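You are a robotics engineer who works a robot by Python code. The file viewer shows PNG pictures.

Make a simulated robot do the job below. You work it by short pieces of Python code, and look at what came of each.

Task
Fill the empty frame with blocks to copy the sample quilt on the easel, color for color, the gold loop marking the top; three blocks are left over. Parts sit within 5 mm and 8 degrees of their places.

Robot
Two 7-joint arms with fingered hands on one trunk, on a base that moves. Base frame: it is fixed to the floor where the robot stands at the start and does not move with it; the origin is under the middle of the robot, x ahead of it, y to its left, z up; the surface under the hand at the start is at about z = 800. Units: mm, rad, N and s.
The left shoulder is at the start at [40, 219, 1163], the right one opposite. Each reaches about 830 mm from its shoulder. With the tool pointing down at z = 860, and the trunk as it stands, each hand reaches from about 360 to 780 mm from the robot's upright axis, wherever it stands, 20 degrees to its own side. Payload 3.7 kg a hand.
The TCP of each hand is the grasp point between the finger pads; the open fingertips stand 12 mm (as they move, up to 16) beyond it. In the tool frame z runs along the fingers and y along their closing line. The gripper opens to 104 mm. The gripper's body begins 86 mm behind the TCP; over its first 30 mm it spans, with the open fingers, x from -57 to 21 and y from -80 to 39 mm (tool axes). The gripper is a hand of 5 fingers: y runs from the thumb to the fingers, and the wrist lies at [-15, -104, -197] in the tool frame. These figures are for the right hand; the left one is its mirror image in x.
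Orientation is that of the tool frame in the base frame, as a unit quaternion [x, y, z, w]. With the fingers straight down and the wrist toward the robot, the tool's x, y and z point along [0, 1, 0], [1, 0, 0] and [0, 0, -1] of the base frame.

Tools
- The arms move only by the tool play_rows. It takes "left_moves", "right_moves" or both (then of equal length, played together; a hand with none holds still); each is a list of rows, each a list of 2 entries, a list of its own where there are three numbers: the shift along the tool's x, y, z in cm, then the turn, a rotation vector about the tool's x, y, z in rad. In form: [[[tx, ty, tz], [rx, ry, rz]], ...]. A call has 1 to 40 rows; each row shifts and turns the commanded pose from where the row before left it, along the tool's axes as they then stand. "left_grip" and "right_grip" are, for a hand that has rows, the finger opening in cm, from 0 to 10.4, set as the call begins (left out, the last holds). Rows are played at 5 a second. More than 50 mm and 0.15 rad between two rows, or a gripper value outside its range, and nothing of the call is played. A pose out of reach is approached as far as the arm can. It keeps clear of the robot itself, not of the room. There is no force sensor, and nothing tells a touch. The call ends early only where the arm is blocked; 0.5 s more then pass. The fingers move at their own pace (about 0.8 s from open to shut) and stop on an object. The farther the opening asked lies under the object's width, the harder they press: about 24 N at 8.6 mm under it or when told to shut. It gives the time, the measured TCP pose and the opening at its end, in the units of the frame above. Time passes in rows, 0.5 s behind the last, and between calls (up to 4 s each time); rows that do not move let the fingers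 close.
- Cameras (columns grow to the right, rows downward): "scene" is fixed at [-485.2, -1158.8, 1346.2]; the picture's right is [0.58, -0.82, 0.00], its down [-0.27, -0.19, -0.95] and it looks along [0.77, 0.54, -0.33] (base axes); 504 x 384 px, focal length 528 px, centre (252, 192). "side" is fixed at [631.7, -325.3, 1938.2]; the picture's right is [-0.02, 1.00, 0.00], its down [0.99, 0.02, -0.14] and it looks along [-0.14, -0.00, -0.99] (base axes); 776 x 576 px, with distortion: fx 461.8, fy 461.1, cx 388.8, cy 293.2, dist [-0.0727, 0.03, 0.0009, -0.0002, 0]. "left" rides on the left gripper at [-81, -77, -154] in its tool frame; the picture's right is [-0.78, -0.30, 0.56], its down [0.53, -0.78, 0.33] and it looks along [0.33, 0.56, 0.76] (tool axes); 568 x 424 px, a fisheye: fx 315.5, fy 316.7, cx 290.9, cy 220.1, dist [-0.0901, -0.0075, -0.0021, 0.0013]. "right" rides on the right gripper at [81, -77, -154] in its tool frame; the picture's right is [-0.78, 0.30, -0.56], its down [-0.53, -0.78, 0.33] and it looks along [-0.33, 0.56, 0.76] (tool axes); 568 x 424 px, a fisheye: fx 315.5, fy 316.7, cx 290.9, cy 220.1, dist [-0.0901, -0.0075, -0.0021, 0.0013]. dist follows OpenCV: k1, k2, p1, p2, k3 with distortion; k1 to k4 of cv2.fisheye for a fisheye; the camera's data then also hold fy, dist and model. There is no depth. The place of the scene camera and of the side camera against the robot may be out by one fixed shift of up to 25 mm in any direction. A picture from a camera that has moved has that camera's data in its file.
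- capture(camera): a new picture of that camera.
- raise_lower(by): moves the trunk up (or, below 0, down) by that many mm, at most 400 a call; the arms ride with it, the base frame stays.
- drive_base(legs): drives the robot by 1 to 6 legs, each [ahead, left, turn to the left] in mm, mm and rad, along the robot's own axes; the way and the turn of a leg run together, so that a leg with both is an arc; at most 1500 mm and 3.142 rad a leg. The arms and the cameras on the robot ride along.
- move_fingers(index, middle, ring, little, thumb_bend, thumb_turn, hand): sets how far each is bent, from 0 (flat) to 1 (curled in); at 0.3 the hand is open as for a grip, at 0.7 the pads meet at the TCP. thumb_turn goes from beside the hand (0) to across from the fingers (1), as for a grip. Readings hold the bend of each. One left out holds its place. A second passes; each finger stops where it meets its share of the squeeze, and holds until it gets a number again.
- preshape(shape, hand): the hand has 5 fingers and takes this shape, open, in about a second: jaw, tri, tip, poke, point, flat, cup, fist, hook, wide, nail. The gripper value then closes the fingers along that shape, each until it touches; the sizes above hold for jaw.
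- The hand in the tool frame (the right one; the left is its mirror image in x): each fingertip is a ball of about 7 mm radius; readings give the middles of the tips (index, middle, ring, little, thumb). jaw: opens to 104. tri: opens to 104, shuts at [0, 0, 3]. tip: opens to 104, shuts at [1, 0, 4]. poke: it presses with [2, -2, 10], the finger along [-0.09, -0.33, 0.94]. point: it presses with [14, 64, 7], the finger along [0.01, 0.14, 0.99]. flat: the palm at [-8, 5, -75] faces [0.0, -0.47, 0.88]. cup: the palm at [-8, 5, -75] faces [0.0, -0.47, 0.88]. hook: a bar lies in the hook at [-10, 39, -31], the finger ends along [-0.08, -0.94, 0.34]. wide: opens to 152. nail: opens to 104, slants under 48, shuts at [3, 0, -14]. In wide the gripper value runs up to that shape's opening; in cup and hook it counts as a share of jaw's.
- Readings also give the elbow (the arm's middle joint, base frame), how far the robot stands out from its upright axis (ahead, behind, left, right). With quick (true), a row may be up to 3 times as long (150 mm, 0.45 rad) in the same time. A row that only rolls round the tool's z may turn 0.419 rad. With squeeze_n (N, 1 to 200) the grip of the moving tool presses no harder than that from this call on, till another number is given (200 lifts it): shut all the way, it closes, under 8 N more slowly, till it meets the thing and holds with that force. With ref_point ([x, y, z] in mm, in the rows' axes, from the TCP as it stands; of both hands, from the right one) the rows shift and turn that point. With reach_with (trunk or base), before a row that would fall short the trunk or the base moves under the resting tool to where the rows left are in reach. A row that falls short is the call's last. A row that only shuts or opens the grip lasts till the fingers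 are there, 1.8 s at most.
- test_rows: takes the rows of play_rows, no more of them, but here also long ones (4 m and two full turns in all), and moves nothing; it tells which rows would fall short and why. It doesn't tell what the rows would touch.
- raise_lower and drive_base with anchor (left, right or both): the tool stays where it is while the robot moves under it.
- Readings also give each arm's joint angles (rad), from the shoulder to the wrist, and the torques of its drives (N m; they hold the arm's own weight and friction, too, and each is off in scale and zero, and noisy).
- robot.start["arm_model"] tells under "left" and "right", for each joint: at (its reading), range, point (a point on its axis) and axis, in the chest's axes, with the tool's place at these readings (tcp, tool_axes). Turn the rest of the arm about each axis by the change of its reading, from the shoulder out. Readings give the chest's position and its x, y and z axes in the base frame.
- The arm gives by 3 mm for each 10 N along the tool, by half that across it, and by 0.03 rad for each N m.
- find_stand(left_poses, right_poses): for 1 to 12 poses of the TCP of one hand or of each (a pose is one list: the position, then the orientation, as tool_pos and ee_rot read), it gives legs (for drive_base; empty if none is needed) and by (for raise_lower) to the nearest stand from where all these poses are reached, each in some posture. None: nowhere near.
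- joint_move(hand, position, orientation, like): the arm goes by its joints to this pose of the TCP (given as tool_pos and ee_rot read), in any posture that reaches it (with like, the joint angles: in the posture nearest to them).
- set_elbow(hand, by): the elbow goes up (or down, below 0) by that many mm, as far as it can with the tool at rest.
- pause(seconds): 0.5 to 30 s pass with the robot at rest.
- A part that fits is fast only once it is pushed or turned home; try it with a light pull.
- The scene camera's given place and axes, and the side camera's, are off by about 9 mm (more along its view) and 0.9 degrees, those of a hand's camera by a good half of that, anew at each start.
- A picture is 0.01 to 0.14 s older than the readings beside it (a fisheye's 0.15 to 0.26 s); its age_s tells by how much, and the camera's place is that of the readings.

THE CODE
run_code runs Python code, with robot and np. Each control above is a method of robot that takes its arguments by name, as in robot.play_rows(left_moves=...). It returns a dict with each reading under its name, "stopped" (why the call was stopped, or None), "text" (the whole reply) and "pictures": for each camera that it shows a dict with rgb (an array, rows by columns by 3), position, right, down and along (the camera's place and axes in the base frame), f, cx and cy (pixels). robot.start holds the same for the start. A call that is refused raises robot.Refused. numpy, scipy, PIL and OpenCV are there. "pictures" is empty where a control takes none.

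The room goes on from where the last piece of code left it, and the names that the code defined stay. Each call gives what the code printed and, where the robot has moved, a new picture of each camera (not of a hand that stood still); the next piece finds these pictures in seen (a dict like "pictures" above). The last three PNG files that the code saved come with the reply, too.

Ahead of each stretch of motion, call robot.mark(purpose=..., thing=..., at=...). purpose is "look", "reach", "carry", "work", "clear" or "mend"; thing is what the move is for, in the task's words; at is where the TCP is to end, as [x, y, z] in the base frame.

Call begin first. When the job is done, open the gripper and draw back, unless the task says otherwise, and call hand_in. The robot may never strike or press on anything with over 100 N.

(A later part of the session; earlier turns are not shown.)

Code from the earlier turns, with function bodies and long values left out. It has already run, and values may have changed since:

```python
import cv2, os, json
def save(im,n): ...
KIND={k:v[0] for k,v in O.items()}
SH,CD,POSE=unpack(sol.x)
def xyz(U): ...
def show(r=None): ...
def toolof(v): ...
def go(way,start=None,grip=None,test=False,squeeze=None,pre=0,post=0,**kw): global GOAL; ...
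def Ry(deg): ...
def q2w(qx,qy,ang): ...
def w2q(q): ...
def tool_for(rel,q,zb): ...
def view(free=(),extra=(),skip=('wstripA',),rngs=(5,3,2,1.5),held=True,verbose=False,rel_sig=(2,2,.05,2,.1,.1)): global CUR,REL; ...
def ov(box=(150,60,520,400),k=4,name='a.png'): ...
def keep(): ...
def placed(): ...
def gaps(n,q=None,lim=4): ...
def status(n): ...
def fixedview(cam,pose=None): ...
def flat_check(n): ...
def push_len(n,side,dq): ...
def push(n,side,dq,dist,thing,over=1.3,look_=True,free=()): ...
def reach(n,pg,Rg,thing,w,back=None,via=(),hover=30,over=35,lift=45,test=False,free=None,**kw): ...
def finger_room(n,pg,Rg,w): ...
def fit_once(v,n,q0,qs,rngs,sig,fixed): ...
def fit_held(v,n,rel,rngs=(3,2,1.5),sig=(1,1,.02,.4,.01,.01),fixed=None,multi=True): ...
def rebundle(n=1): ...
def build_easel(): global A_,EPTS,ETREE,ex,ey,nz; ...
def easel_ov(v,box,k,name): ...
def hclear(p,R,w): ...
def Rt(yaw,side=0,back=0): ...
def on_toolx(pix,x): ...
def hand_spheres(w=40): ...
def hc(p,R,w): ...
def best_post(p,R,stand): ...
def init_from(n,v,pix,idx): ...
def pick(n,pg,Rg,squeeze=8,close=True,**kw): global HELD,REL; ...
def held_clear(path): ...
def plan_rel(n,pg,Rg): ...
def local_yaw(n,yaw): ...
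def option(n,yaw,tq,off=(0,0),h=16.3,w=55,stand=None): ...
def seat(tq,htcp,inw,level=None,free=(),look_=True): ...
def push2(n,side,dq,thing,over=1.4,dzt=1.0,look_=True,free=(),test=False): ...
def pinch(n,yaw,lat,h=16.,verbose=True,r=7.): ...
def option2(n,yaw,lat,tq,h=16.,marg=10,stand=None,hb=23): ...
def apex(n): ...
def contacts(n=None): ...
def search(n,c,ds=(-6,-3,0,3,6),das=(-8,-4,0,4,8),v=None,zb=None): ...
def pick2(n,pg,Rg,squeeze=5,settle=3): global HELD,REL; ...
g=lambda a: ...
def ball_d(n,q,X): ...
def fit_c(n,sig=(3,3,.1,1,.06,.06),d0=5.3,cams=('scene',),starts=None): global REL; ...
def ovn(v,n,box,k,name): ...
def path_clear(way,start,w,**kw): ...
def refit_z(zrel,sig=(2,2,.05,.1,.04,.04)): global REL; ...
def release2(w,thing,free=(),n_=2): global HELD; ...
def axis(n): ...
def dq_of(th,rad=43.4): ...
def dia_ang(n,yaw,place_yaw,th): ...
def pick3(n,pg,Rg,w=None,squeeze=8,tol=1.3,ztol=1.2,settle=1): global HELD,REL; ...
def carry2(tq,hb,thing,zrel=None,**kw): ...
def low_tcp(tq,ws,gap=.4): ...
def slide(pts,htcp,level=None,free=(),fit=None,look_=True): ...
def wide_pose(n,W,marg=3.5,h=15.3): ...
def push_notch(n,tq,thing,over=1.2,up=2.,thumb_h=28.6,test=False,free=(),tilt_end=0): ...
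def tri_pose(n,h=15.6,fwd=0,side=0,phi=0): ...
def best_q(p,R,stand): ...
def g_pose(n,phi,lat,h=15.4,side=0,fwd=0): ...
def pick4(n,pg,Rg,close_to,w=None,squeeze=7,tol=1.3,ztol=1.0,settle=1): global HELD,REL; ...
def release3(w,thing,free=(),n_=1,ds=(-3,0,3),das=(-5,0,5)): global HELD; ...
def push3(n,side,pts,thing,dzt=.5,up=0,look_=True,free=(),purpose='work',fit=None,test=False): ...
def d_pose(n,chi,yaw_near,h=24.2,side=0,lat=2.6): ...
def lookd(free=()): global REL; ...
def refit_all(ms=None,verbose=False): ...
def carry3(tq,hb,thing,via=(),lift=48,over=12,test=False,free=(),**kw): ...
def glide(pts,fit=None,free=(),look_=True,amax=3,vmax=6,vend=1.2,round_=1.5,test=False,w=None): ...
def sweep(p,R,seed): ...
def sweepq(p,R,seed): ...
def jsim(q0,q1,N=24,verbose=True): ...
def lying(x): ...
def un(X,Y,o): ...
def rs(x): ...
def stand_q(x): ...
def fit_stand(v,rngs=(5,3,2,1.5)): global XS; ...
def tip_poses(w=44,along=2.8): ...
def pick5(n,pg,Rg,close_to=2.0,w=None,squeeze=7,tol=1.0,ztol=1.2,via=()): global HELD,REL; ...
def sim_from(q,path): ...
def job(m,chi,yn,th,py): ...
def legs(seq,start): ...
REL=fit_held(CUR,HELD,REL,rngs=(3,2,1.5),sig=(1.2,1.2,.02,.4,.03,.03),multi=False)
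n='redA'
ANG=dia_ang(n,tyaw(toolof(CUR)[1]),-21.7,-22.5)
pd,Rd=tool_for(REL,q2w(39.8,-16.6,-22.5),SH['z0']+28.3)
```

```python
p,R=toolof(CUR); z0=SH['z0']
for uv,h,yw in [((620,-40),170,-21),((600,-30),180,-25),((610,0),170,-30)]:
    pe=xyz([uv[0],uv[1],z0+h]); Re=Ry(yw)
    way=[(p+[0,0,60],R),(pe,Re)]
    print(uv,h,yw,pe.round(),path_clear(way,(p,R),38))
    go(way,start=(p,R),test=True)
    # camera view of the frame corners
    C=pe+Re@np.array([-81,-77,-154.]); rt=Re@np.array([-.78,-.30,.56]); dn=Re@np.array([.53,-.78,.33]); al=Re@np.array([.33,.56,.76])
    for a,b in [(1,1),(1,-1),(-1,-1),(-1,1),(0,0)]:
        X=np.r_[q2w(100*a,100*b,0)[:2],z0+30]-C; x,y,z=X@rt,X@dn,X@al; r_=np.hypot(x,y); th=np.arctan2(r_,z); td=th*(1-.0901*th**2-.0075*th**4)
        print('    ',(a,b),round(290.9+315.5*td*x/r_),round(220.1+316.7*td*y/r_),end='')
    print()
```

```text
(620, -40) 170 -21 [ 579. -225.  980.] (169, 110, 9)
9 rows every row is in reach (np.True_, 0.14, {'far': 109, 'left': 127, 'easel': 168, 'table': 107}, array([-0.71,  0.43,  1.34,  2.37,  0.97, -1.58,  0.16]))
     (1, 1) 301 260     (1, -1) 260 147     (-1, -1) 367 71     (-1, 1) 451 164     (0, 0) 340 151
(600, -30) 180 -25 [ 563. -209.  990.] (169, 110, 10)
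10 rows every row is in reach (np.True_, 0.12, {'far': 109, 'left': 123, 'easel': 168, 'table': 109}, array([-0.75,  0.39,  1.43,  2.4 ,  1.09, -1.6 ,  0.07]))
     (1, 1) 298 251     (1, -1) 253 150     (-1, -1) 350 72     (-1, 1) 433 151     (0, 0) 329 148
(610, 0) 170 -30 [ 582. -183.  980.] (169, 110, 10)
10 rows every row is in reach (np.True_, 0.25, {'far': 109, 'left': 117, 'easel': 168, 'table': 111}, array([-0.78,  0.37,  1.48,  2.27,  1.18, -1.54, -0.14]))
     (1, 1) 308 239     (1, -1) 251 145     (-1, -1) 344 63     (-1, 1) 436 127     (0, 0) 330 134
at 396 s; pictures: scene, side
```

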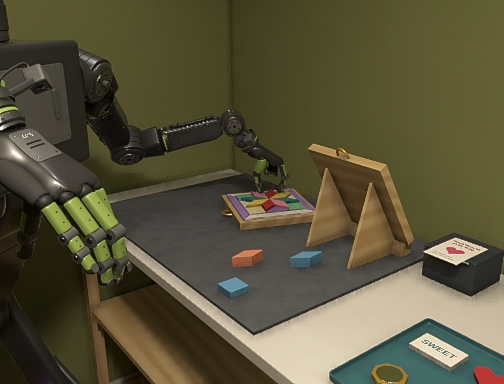

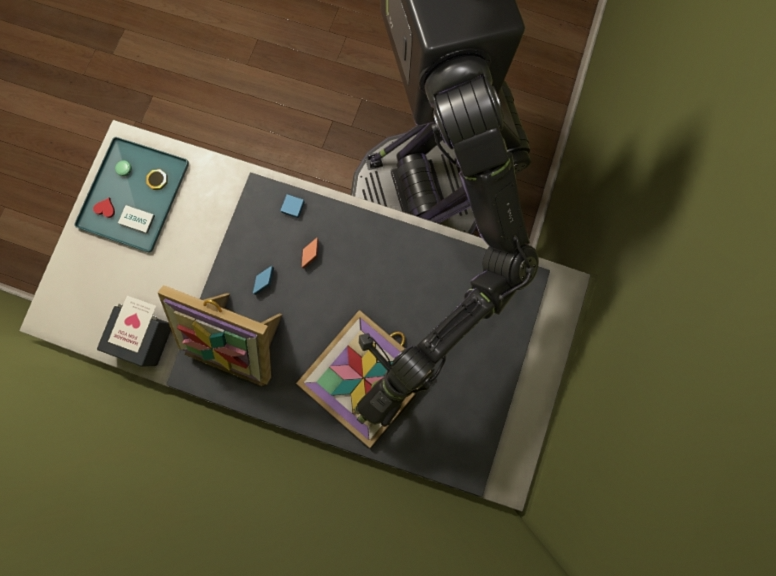

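```python
keep()
p,R=toolof(CUR)
pe=xyz([610,0,z0+170]); Re=Ry(-30)
pm=xyz([760,-87,z0+122]); Rm=Ry(-23)
robot.mark(purpose='clear',thing='quilt frame',at=[*pe.round()])
way=[(p+[0,0,50],R),(pm,Rm)]
go(way,start=(p,R),test=True,amax=10,round_=15)
go(way,start=(p,R),post=1,amax=10,round_=15)
view(skip=(),verbose=True); show()
ov((130,40,568,424),3)
```

```text
7 rows every row is in reach (np.True_, 0.65, {'far': 109, 'left': 156, 'easel': 168, 'table': 110}, array([-0.48,  0.75,  0.96,  1.86,  0.82, -1.35,  0.14]))
 dv [ 1.2 -1.7  1.1] [3.1 5.2 6.1] {'pinkA': (57, 0.86), 'pstripA': (38, 0.12), 'greenA': (30, 0.28), 'greenB': (43, 0.18), 'tealA': (25, 0.19), 'creamA': (41, 0.15), 'ptriA': (37, 0.12), 'wstripA': (25, 0.26), 'ptriB': (21, 0.39), 'pstripB': (29, 0.55), 'yellowA': (37, 0.23), 'redA': (31, 0.09), 'wstripB': (51, 0.06), 'yellowB': (30, 0.28), 'redB': (40, 0.13), 'creamB': (18, 0.13), 'wtriA': (22, 0.33), 'tealB': (16, 0.23), 'pinkB': (34, 0.13), 'wtriB': (21, 0.07), 'frame': (115, 0.07)} n 761
t 398.0 stopped None | tcp [ 698.8 -309.8  932.3] uvz [759.6 -85.3 932.3] yaw -22.85 tilt [ 0.05 -0.1 ] w 38.0
  q [-0.48  0.74  0.97  1.86  0.83 -1.35  0.13] elbow [ 427.   94. 1019.] base [  90. -202.] -56.0 chest z 1223.1 {'far': 153, 'left': 156, 'easel': 218, 'table': 119}
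  tips [[-8.5, 25.8, 4.1], [8.8, 25.4, 3.9], [25.1, -6.9, -56.0], [36.3, -7.6, -61.5], [0.9, -26.9, 2.8]] [0.55, 0.55, 0.95, 0.96, 0.55, 1.0]
at 398 s; pictures: scene, left, side, a.png
```

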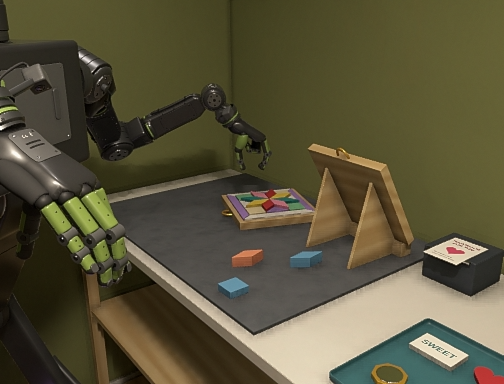

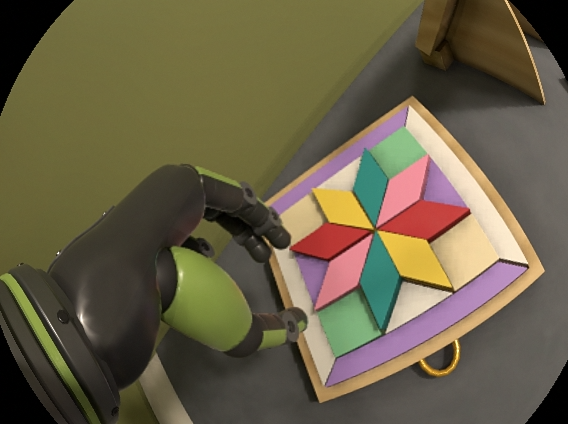

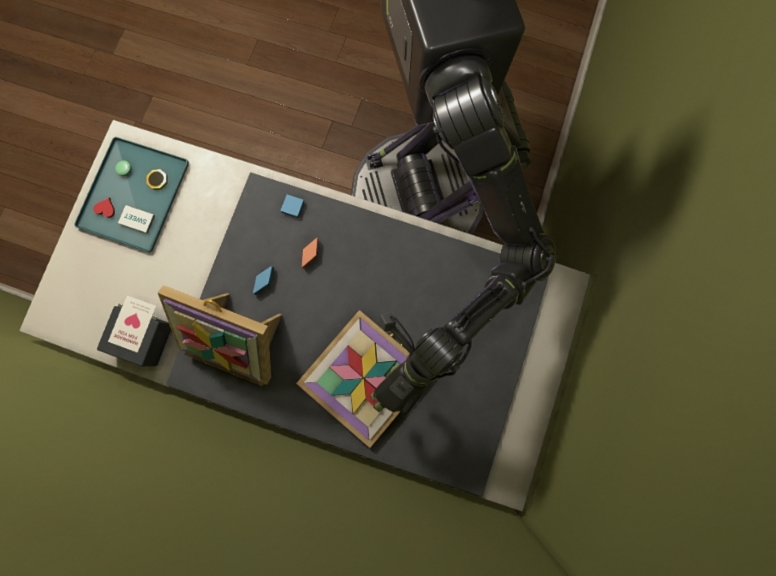

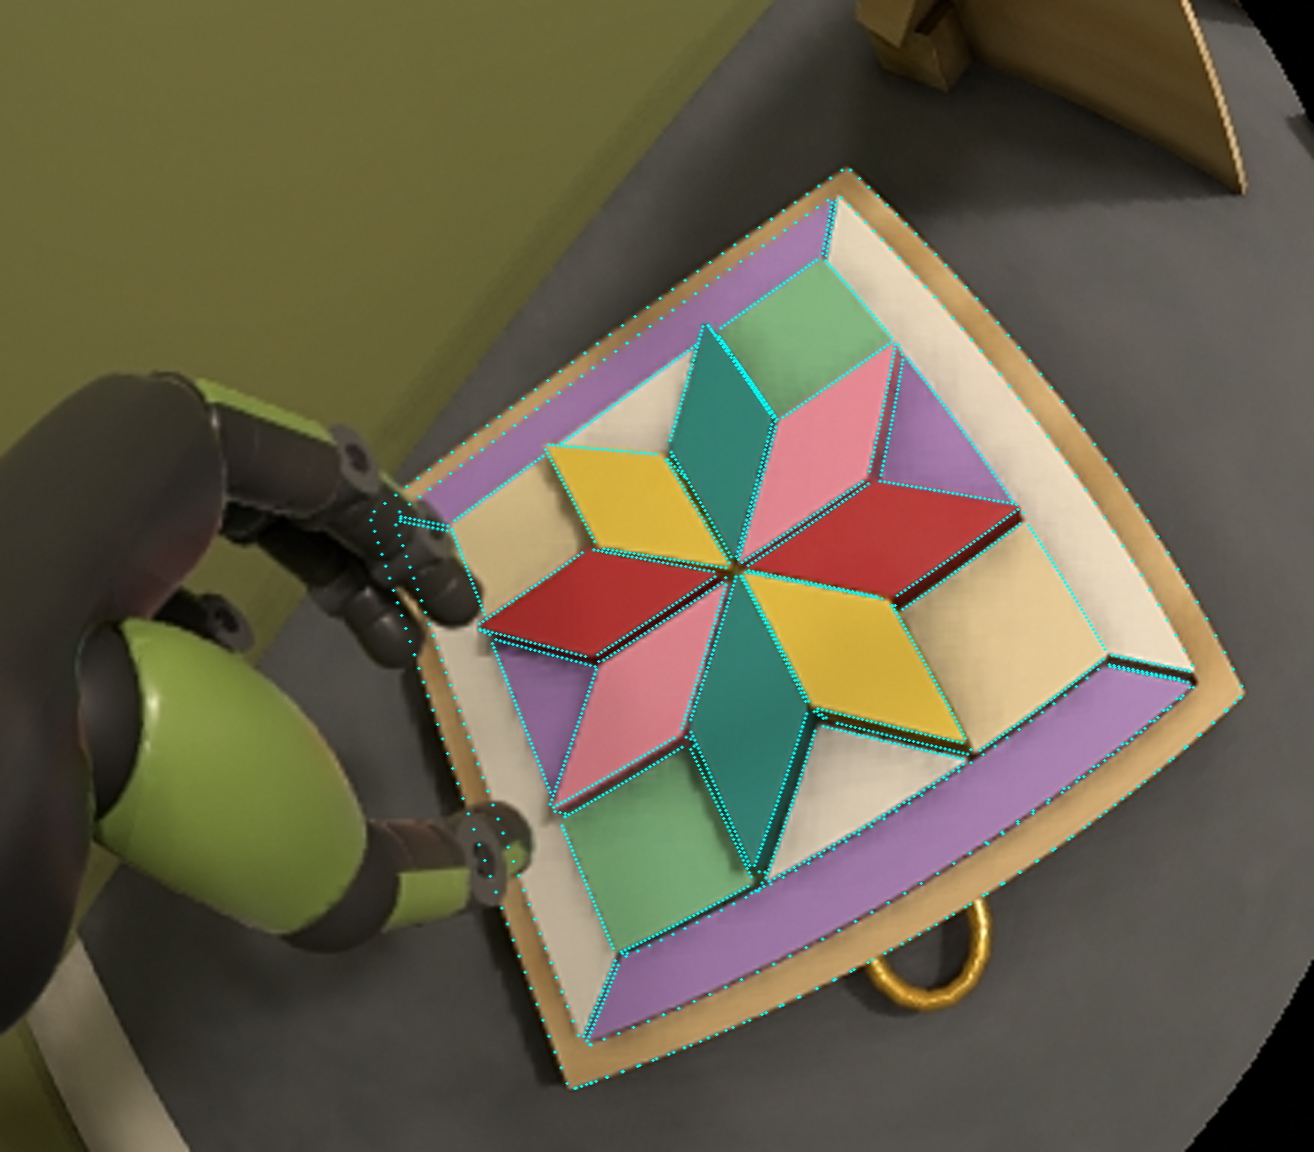

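```python
view(free=['pinkA','redA','yellowB','tealA','yellowA','greenB','ptriB','creamB','pstripB','wstripA'],skip=(),rngs=(3,2,1.5),verbose=True)
for m in placed(): status(m)
print({k:(round(float(x),2) if np.isscalar(x) else x) for k,x in SH.items()})
```

```text
pinkA moved [-0.85  0.34] 0.79
   redA moved [0.04 0.21] -0.19
   yellowB moved [-0.08  0.1 ] -0.49
   tealA moved [ 0.24 -0.32] 0.28
   yellowA moved [-0.15  0.09] 0.07
   greenB moved [-0.05  0.34] -0.35
   ptriB moved [0.21 0.26] -0.98
   creamB moved [0.03 0.55] 0.83
   pstripB moved [ 0.54 -0.22] -0.28
   wstripA moved [-0.19 -0.23] -0.1
 dv [ 0.7 -1.2  1.1] [2.2 3.5 7.7] {'pinkA': (59, 0.09), 'pstripA': (39, 0.09), 'greenA': (30, 0.24), 'greenB': (43, 0.14), 'tealA': (30, 0.12), 'creamA': (41, 0.08), 'ptriA': (37, 0.1), 'wstripA': (26, 0.11), 'ptriB': (23, 0.22), 'yellowA': (36, 0.26), 'redA': (36, 0.08), 'wstripB': (51, 0.07), 'yellowB': (30, 0.1), 'redB': (40, 0.1), 'creamB': (19, 0.06), 'wtriA': (22, 0.26), 'tealB': (16, 0.26), 'pinkB': (34, 0.12), 'wtriB': (53, 0.14), 'frame': (111, 0.06)} n 776
  pinkA quilt [39.68 17.11 23.51] bottom 15.17 tilt None {'greenB': 0.33, 'tealA': 0.72, 'wstripA': 1.91, 'ptriB': 1.9, 'yellowA': 3.95, 'redA': 2.88, 'yellowB': 2.79}
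  pstripA quilt [  0.45 -90.44   0.  ] bottom 15.17 tilt None {'greenA': 0.5, 'wstripA': 1.4, 'wstripB': 1.53, 'yellowB': 2.87, 'creamB': 0.52, 'wtriA': 0.28, 'tealB': 0.64, 'wR': 1.09, 'wL': 1.99, 'wB': 0.12}
  greenA quilt [-57.18 -56.76 -89.93] bottom 15.17 tilt None {'pstripA': 0.5, 'ptriA': 3.1, 'wstripB': 0.01, 'tealB': 0.78, 'pinkB': 1.44}
  greenB quilt [  56.82   56.17 -179.08] bottom 15.17 tilt None {'pinkA': 0.33, 'tealA': 3.71, 'wstripA': -0.16, 'ptriB': 2.62, 'pstripB': 0.24, 'wtriB': 2.99}
  tealA quilt [14.22 37.63 67.23] bottom 15.17 tilt None {'pinkA': 0.72, 'greenB': 3.71, 'pstripB': 3.5, 'yellowA': 0.44, 'yellowB': 1.35, 'redB': 1.49, 'tealB': 2.12, 'pinkB': 1.06, 'wtriB': 1.61}
  creamA quilt [ -56.75   56.19 -179.87] bottom 15.17 tilt None {'ptriA': 1.49, 'pstripB': 0.56, 'yellowA': 0.18, 'wstripB': 0.23, 'redB': 0.95, 'wtriB': 2.27}
  ptriA quilt [-68.84   0.45 -90.16] bottom 15.17 tilt None {'greenA': 3.1, 'creamA': 1.49, 'wstripB': 0.29, 'redB': -0.06, 'pinkB': 0.82}
  wstripA quilt [90.09  0.21 89.85] bottom 15.17 tilt None {'pinkA': 1.91, 'pstripA': 1.4, 'greenB': -0.16, 'ptriB': -0.47, 'pstripB': 0.57, 'redA': -0.36, 'creamB': 0.1, 'wR': 0.21, 'wT': 1.36, 'wB': 1.73}
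  ptriB quilt [69.08 -0.09 89.26] bottom 15.17 tilt None {'pinkA': 1.9, 'greenB': 2.62, 'wstripA': -0.47, 'redA': 0.73, 'creamB': 1.8}
  pstripB quilt [  1.15  89.95 179.99] bottom 15.17 tilt None {'greenB': 0.24, 'tealA': 3.5, 'creamA': 0.56, 'wstripA': 0.57, 'yellowA': 2.36, 'wstripB': 3.06, 'wtriB': -0.25, 'wR': 0.39, 'wL': 2.69, 'wT': 0.59}
  yellowA quilt [-18.13  38.72 112.55] bottom 15.17 tilt None {'pinkA': 3.95, 'tealA': 0.44, 'creamA': 0.18, 'pstripB': 2.36, 'yellowB': 2.38, 'redB': 0.45, 'tealB': 3.12, 'pinkB': 2.0, 'wtriB': 3.05}
  redA quilt [ 41.37 -17.84 -22.08] bottom 15.17 tilt None {'pinkA': 2.88, 'wstripA': -0.36, 'ptriB': 0.73, 'yellowB': 0.98, 'creamB': 0.06}
  wstripB quilt [-90.31  -1.12 -90.1 ] bottom 15.17 tilt None {'pstripA': 1.53, 'greenA': 0.01, 'creamA': 0.23, 'ptriA': 0.29, 'pstripB': 3.06, 'redB': 0.06, 'pinkB': 0.53, 'wL': 0.07, 'wT': 2.65, 'wB': 0.44}
  yellowB quilt [ 16.21 -39.06 -66.21] bottom 15.17 tilt None {'pinkA': 2.79, 'pstripA': 2.87, 'tealA': 1.35, 'yellowA': 2.38, 'redA': 0.98, 'redB': 3.17, 'creamB': 1.15, 'wtriA': 0.77, 'tealB': 1.67, 'pinkB': 1.72}
  redB quilt [-41.44  16.49 -22.95] bottom 15.17 tilt None {'tealA': 1.49, 'creamA': 0.95, 'ptriA': -0.06, 'yellowA': 0.45, 'wstripB': 0.06, 'yellowB': 3.17, 'tealB': 3.2, 'pinkB': 1.53}
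  creamB quilt [ 56.27 -56.39   0.94] bottom 15.17 tilt None {'pstripA': 0.52, 'wstripA': 0.1, 'ptriB': 1.8, 'redA': 0.06, 'yellowB': 1.15, 'wtriA': 1.07}
  wtriA quilt [  1.29 -68.66   0.61] bottom 15.17 tilt None {'pstripA': 0.28, 'yellowB': 0.77, 'creamB': 1.07, 'tealB': 2.35}
  tealB quilt [ -17.98  -40.92 -112.49] bottom 15.17 tilt None {'pstripA': 0.64, 'greenA': 0.78, 'tealA': 2.12, 'yellowA': 3.12, 'yellowB': 1.67, 'redB': 3.2, 'wtriA': 2.35, 'pinkB': 0.85}
  pinkB quilt [ -40.72  -16.8  -158.38] bottom 15.17 tilt None {'greenA': 1.44, 'tealA': 1.06, 'ptriA': 0.82, 'yellowA': 2.0, 'wstripB': 0.53, 'yellowB': 1.72, 'redB': 1.53, 'tealB': 0.85}
  wtriB quilt [  -0.39   68.91 -179.78] bottom 15.17 tilt None {'greenB': 2.99, 'tealA': 1.61, 'creamA': 2.27, 'pstripB': -0.25, 'yellowA': 3.05}
{'z0': 809.7, 'sd': 44.83, 'hd': 23.49, 'ss': 45.09, 'hs': 15.4, 'st': 44.73, 'ht': 15.47, 'L': 199.26, 'w': 21.23, 'hb': 11.52, 'Fo': 226.89, 'Fi': 202.35, 'hf': 21.64, 'ff': 15.17}
at 398 s; pictures: none, as the robot has not moved
```

```python
VA=CUR; keep()
p,R=toolof(CUR)
way=[(pe,Re)]
print(path_clear(way,(p,R),104))
go(way,start=(p,R),test=True)
go(way,start=(p,R),grip=10.4,post=2)
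view(skip=(),verbose=True); show()
ov((200,20,500,290),4)
```

```text
(221, 142, 7)
7 rows every row is in reach (np.True_, 0.25, {'far': 160, 'left': 117, 'easel': 221, 'table': 112}, array([-0.78,  0.37,  1.48,  2.27,  1.18, -1.54, -0.14]))
 dv [ 0.3  0.6 -1. ] [ 0.8 -2.1 -1.4] {'pinkA': (26, 0.06), 'greenA': (16, 0.11), 'greenB': (25, 0.12), 'tealA': (12, 0.17), 'creamA': (23, 0.11), 'orange': (57, 0.14), 'ptriA': (18, 0.12), 'wstripA': (37, 0.06), 'ptriB': (19, 0.13), 'pstripB': (42, 0.23), 'yellowA': (24, 0.13), 'redA': (22, 0.17), 'wstripB': (40, 0.06), 'yellowB': (8, 0.1), 'redB': (24, 0.07), 'creamB': (17, 0.06), 'wtriA': (12, 0.2), 'tealB': (15, 0.1), 'pinkB': (21, 0.12), 'wtriB': (44, 0.17), 'frame': (199, 0.08)} n 701
t 400.5 stopped None | tcp [ 583.3 -183.   980.6] uvz [611.3   0.9 980.6] yaw -30.05 tilt [-0.32 -0.12] w 97.6
  q [-0.78  0.38  1.49  2.25  1.19 -1.55 -0.15] elbow [ 291.  132. 1015.] base [  90. -202.] -56.0 chest z 1223.0 {'far': 305, 'left': 117, 'easel': 326, 'table': 124}
  tips [[-8.1, 53.8, 4.0], [9.6, 58.9, 4.0], [25.1, -6.9, -56.0], [36.3, -7.6, -61.5], [0.5, -60.2, 0.4]] [0.33, 0.3, 0.95, 0.96, 0.33, 0.97]
at 401 s; pictures: scene, left, side, a.png
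```

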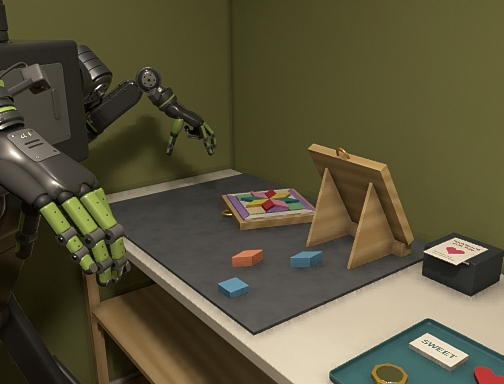

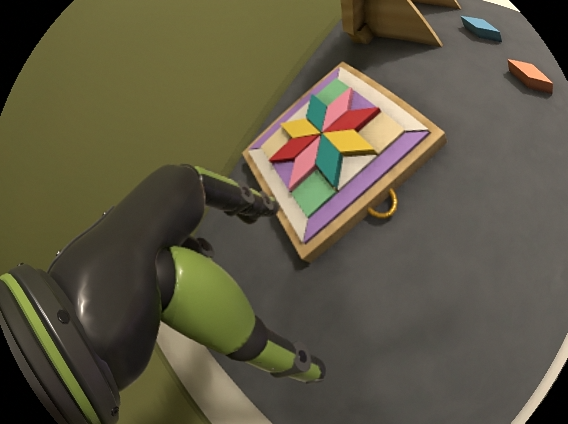

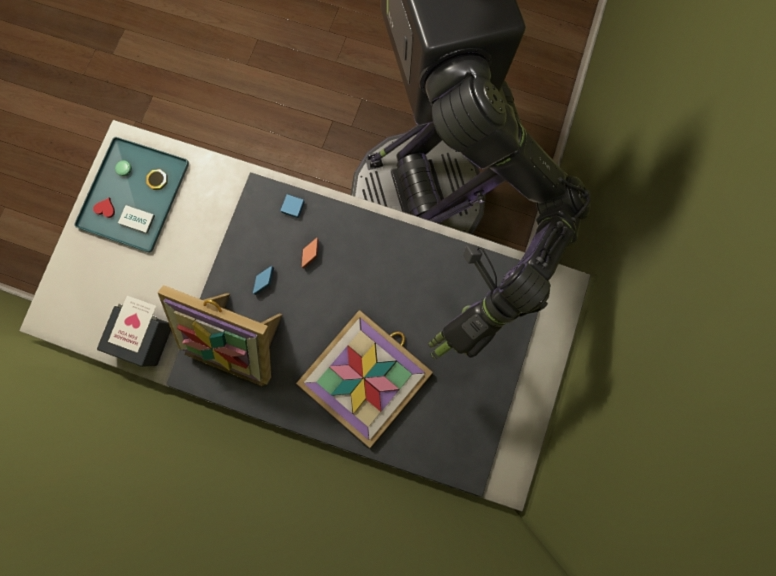

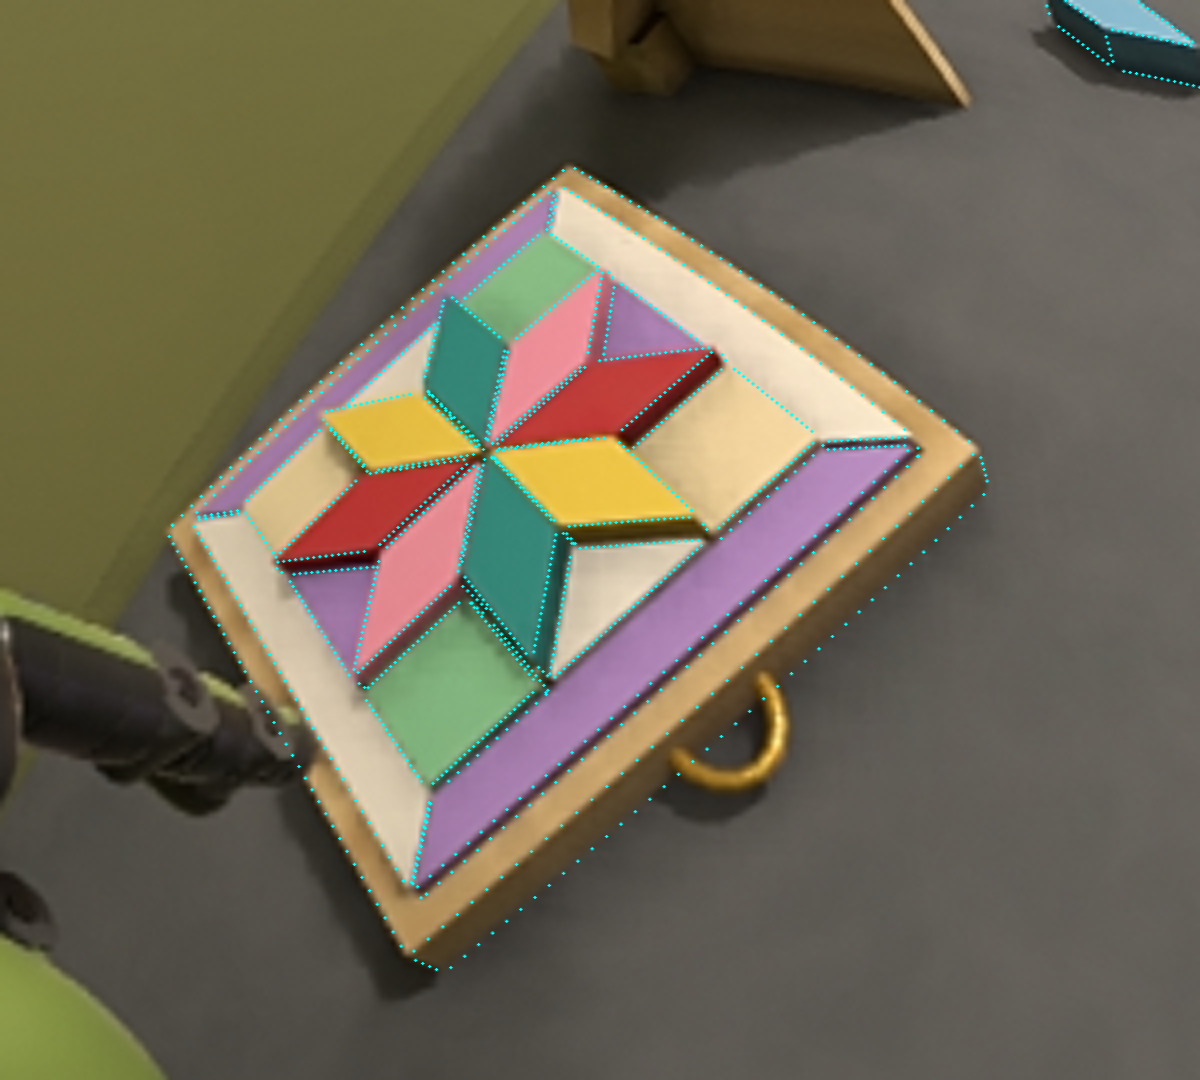

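```python
ims=[robot.capture(camera='side')['pictures']['side']['rgb'].astype(float) for _ in range(5)]
S=np.mean(ims,0).astype(np.uint8)
save(cv2.resize(S[275:460,150:450],None,fx=5,fy=5,interpolation=cv2.INTER_CUBIC),'a.png')
S0=robot.start['pictures']['side']['rgb']
save(cv2.resize(np.hstack([S0[110:530,10:600],S[110:530,10:600]]),None,fx=1.4,fy=1.4,interpolation=cv2.INTER_CUBIC),'b.png')
nom={}
import itertools
for m in placed():
    q=w2q(POSE[m]); k=KIND[m]; r=np.hypot(*q[:2]); a=np.degrees(np.arctan2(q[1],q[0]))
    if k=='D': a0=np.round((a-22.5)/45)*45+22.5; r0=42.8; da=(q[2]-a0+90)%180-90
    elif k=='B': a0=np.round(a/90)*90; r0=89.8; da=(q[2]+45)%90-45
    elif abs(abs(q[0])-abs(q[1]))<10: a0=np.round((a-45)/90)*90+45; r0=55.9*2**.5; da=(q[2]+45)%90-45
    else: a0=np.round(a/90)*90; r0=68.1; da=(q[2]+45)%90-45
    d=q[:2]-r0*np.array([np.cos(np.radians(a0)),np.sin(np.radians(a0))]); print(m,k,a0,'off',np.hypot(*d).round(1),'deg',round(da,1))
```

```text
pinkA D 22.5 off 0.7 deg 1.0
pstripA B -90.0 off 0.8 deg 0.0
greenA S -135.0 off 1.5 deg 0.1
greenB S 45.0 off 1.0 deg 0.9
tealA D 67.5 off 2.9 deg -0.3
creamA S 135.0 off 0.9 deg 0.1
ptriA T 180.0 off 0.9 deg -0.2
wstripA B 0.0 off 0.4 deg -0.1
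ptriB T -0.0 off 1.0 deg -0.7
pstripB B 90.0 off 1.2 deg -0.0
yellowA D 112.5 off 1.9 deg 0.0
redA D -22.5 off 2.3 deg 0.4
wstripB B -180.0 off 1.2 deg -0.1
yellowB D -67.5 off 0.5 deg 1.3
redB D 157.5 off 1.9 deg -0.5
creamB S -45.0 off 0.6 deg 0.9
wtriA T -90.0 off 1.4 deg 0.6
tealB D -112.5 off 2.1 deg 0.0
pinkB D -157.5 off 1.3 deg -0.9
wtriB T 90.0 off 0.9 deg 0.2
at 403 s; pictures: a.png, b.png
```

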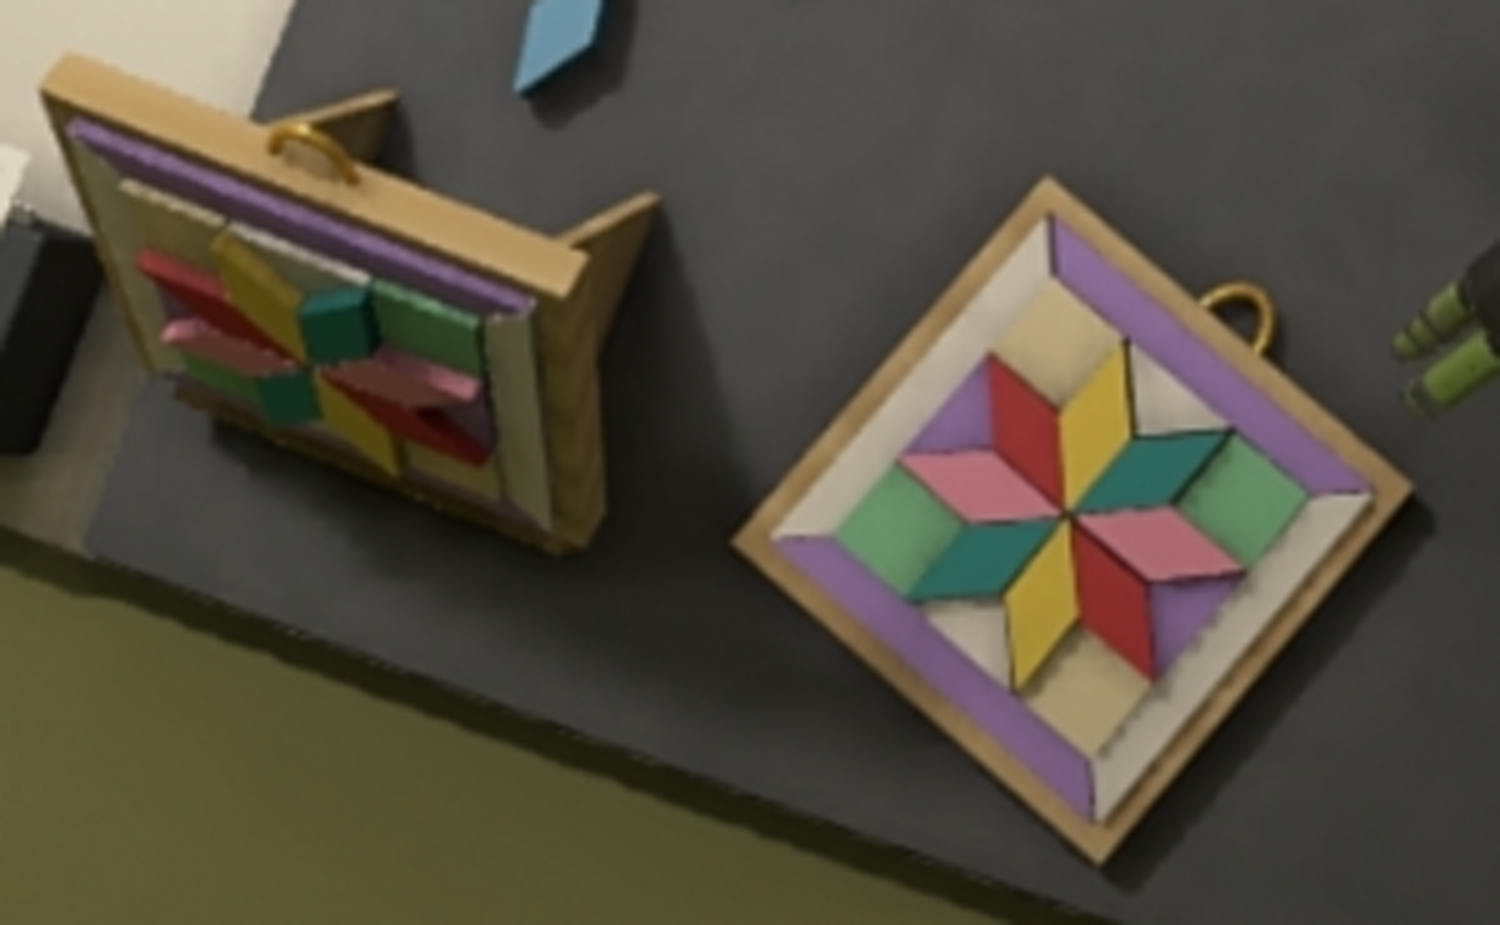

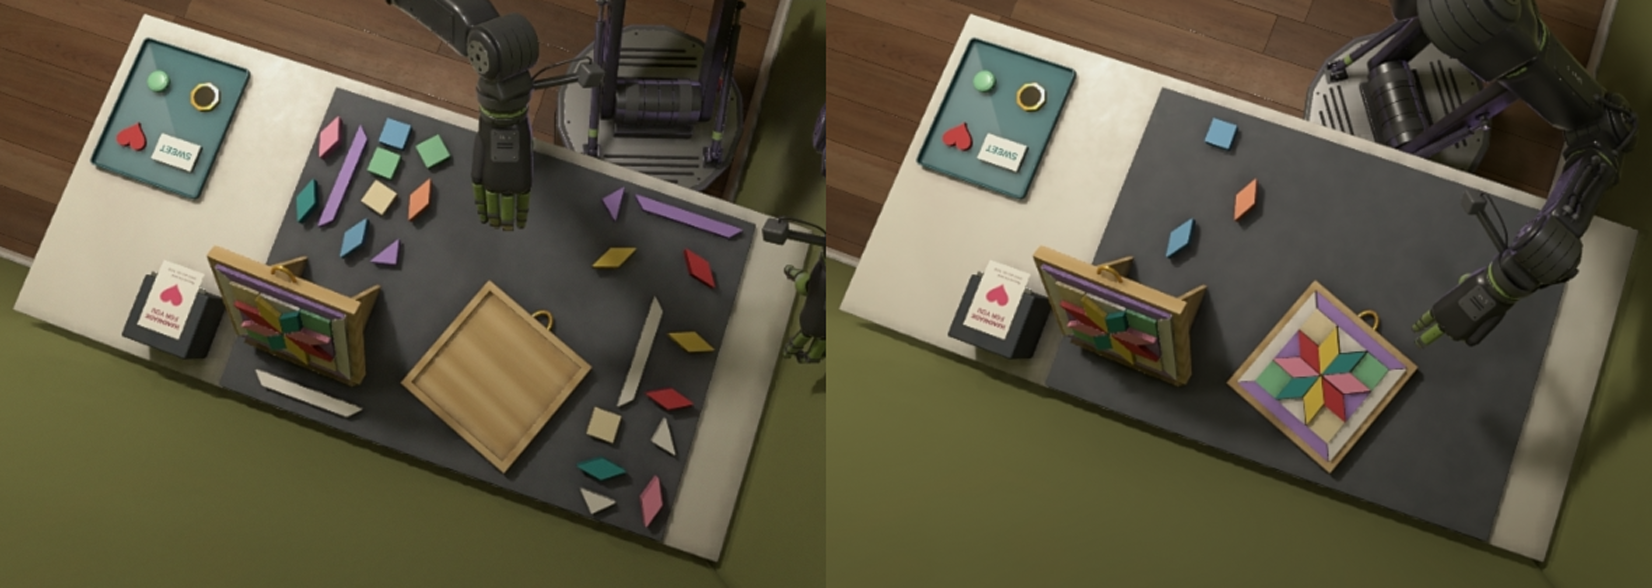

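Request:
hand_in()

```text
Handed in.
```

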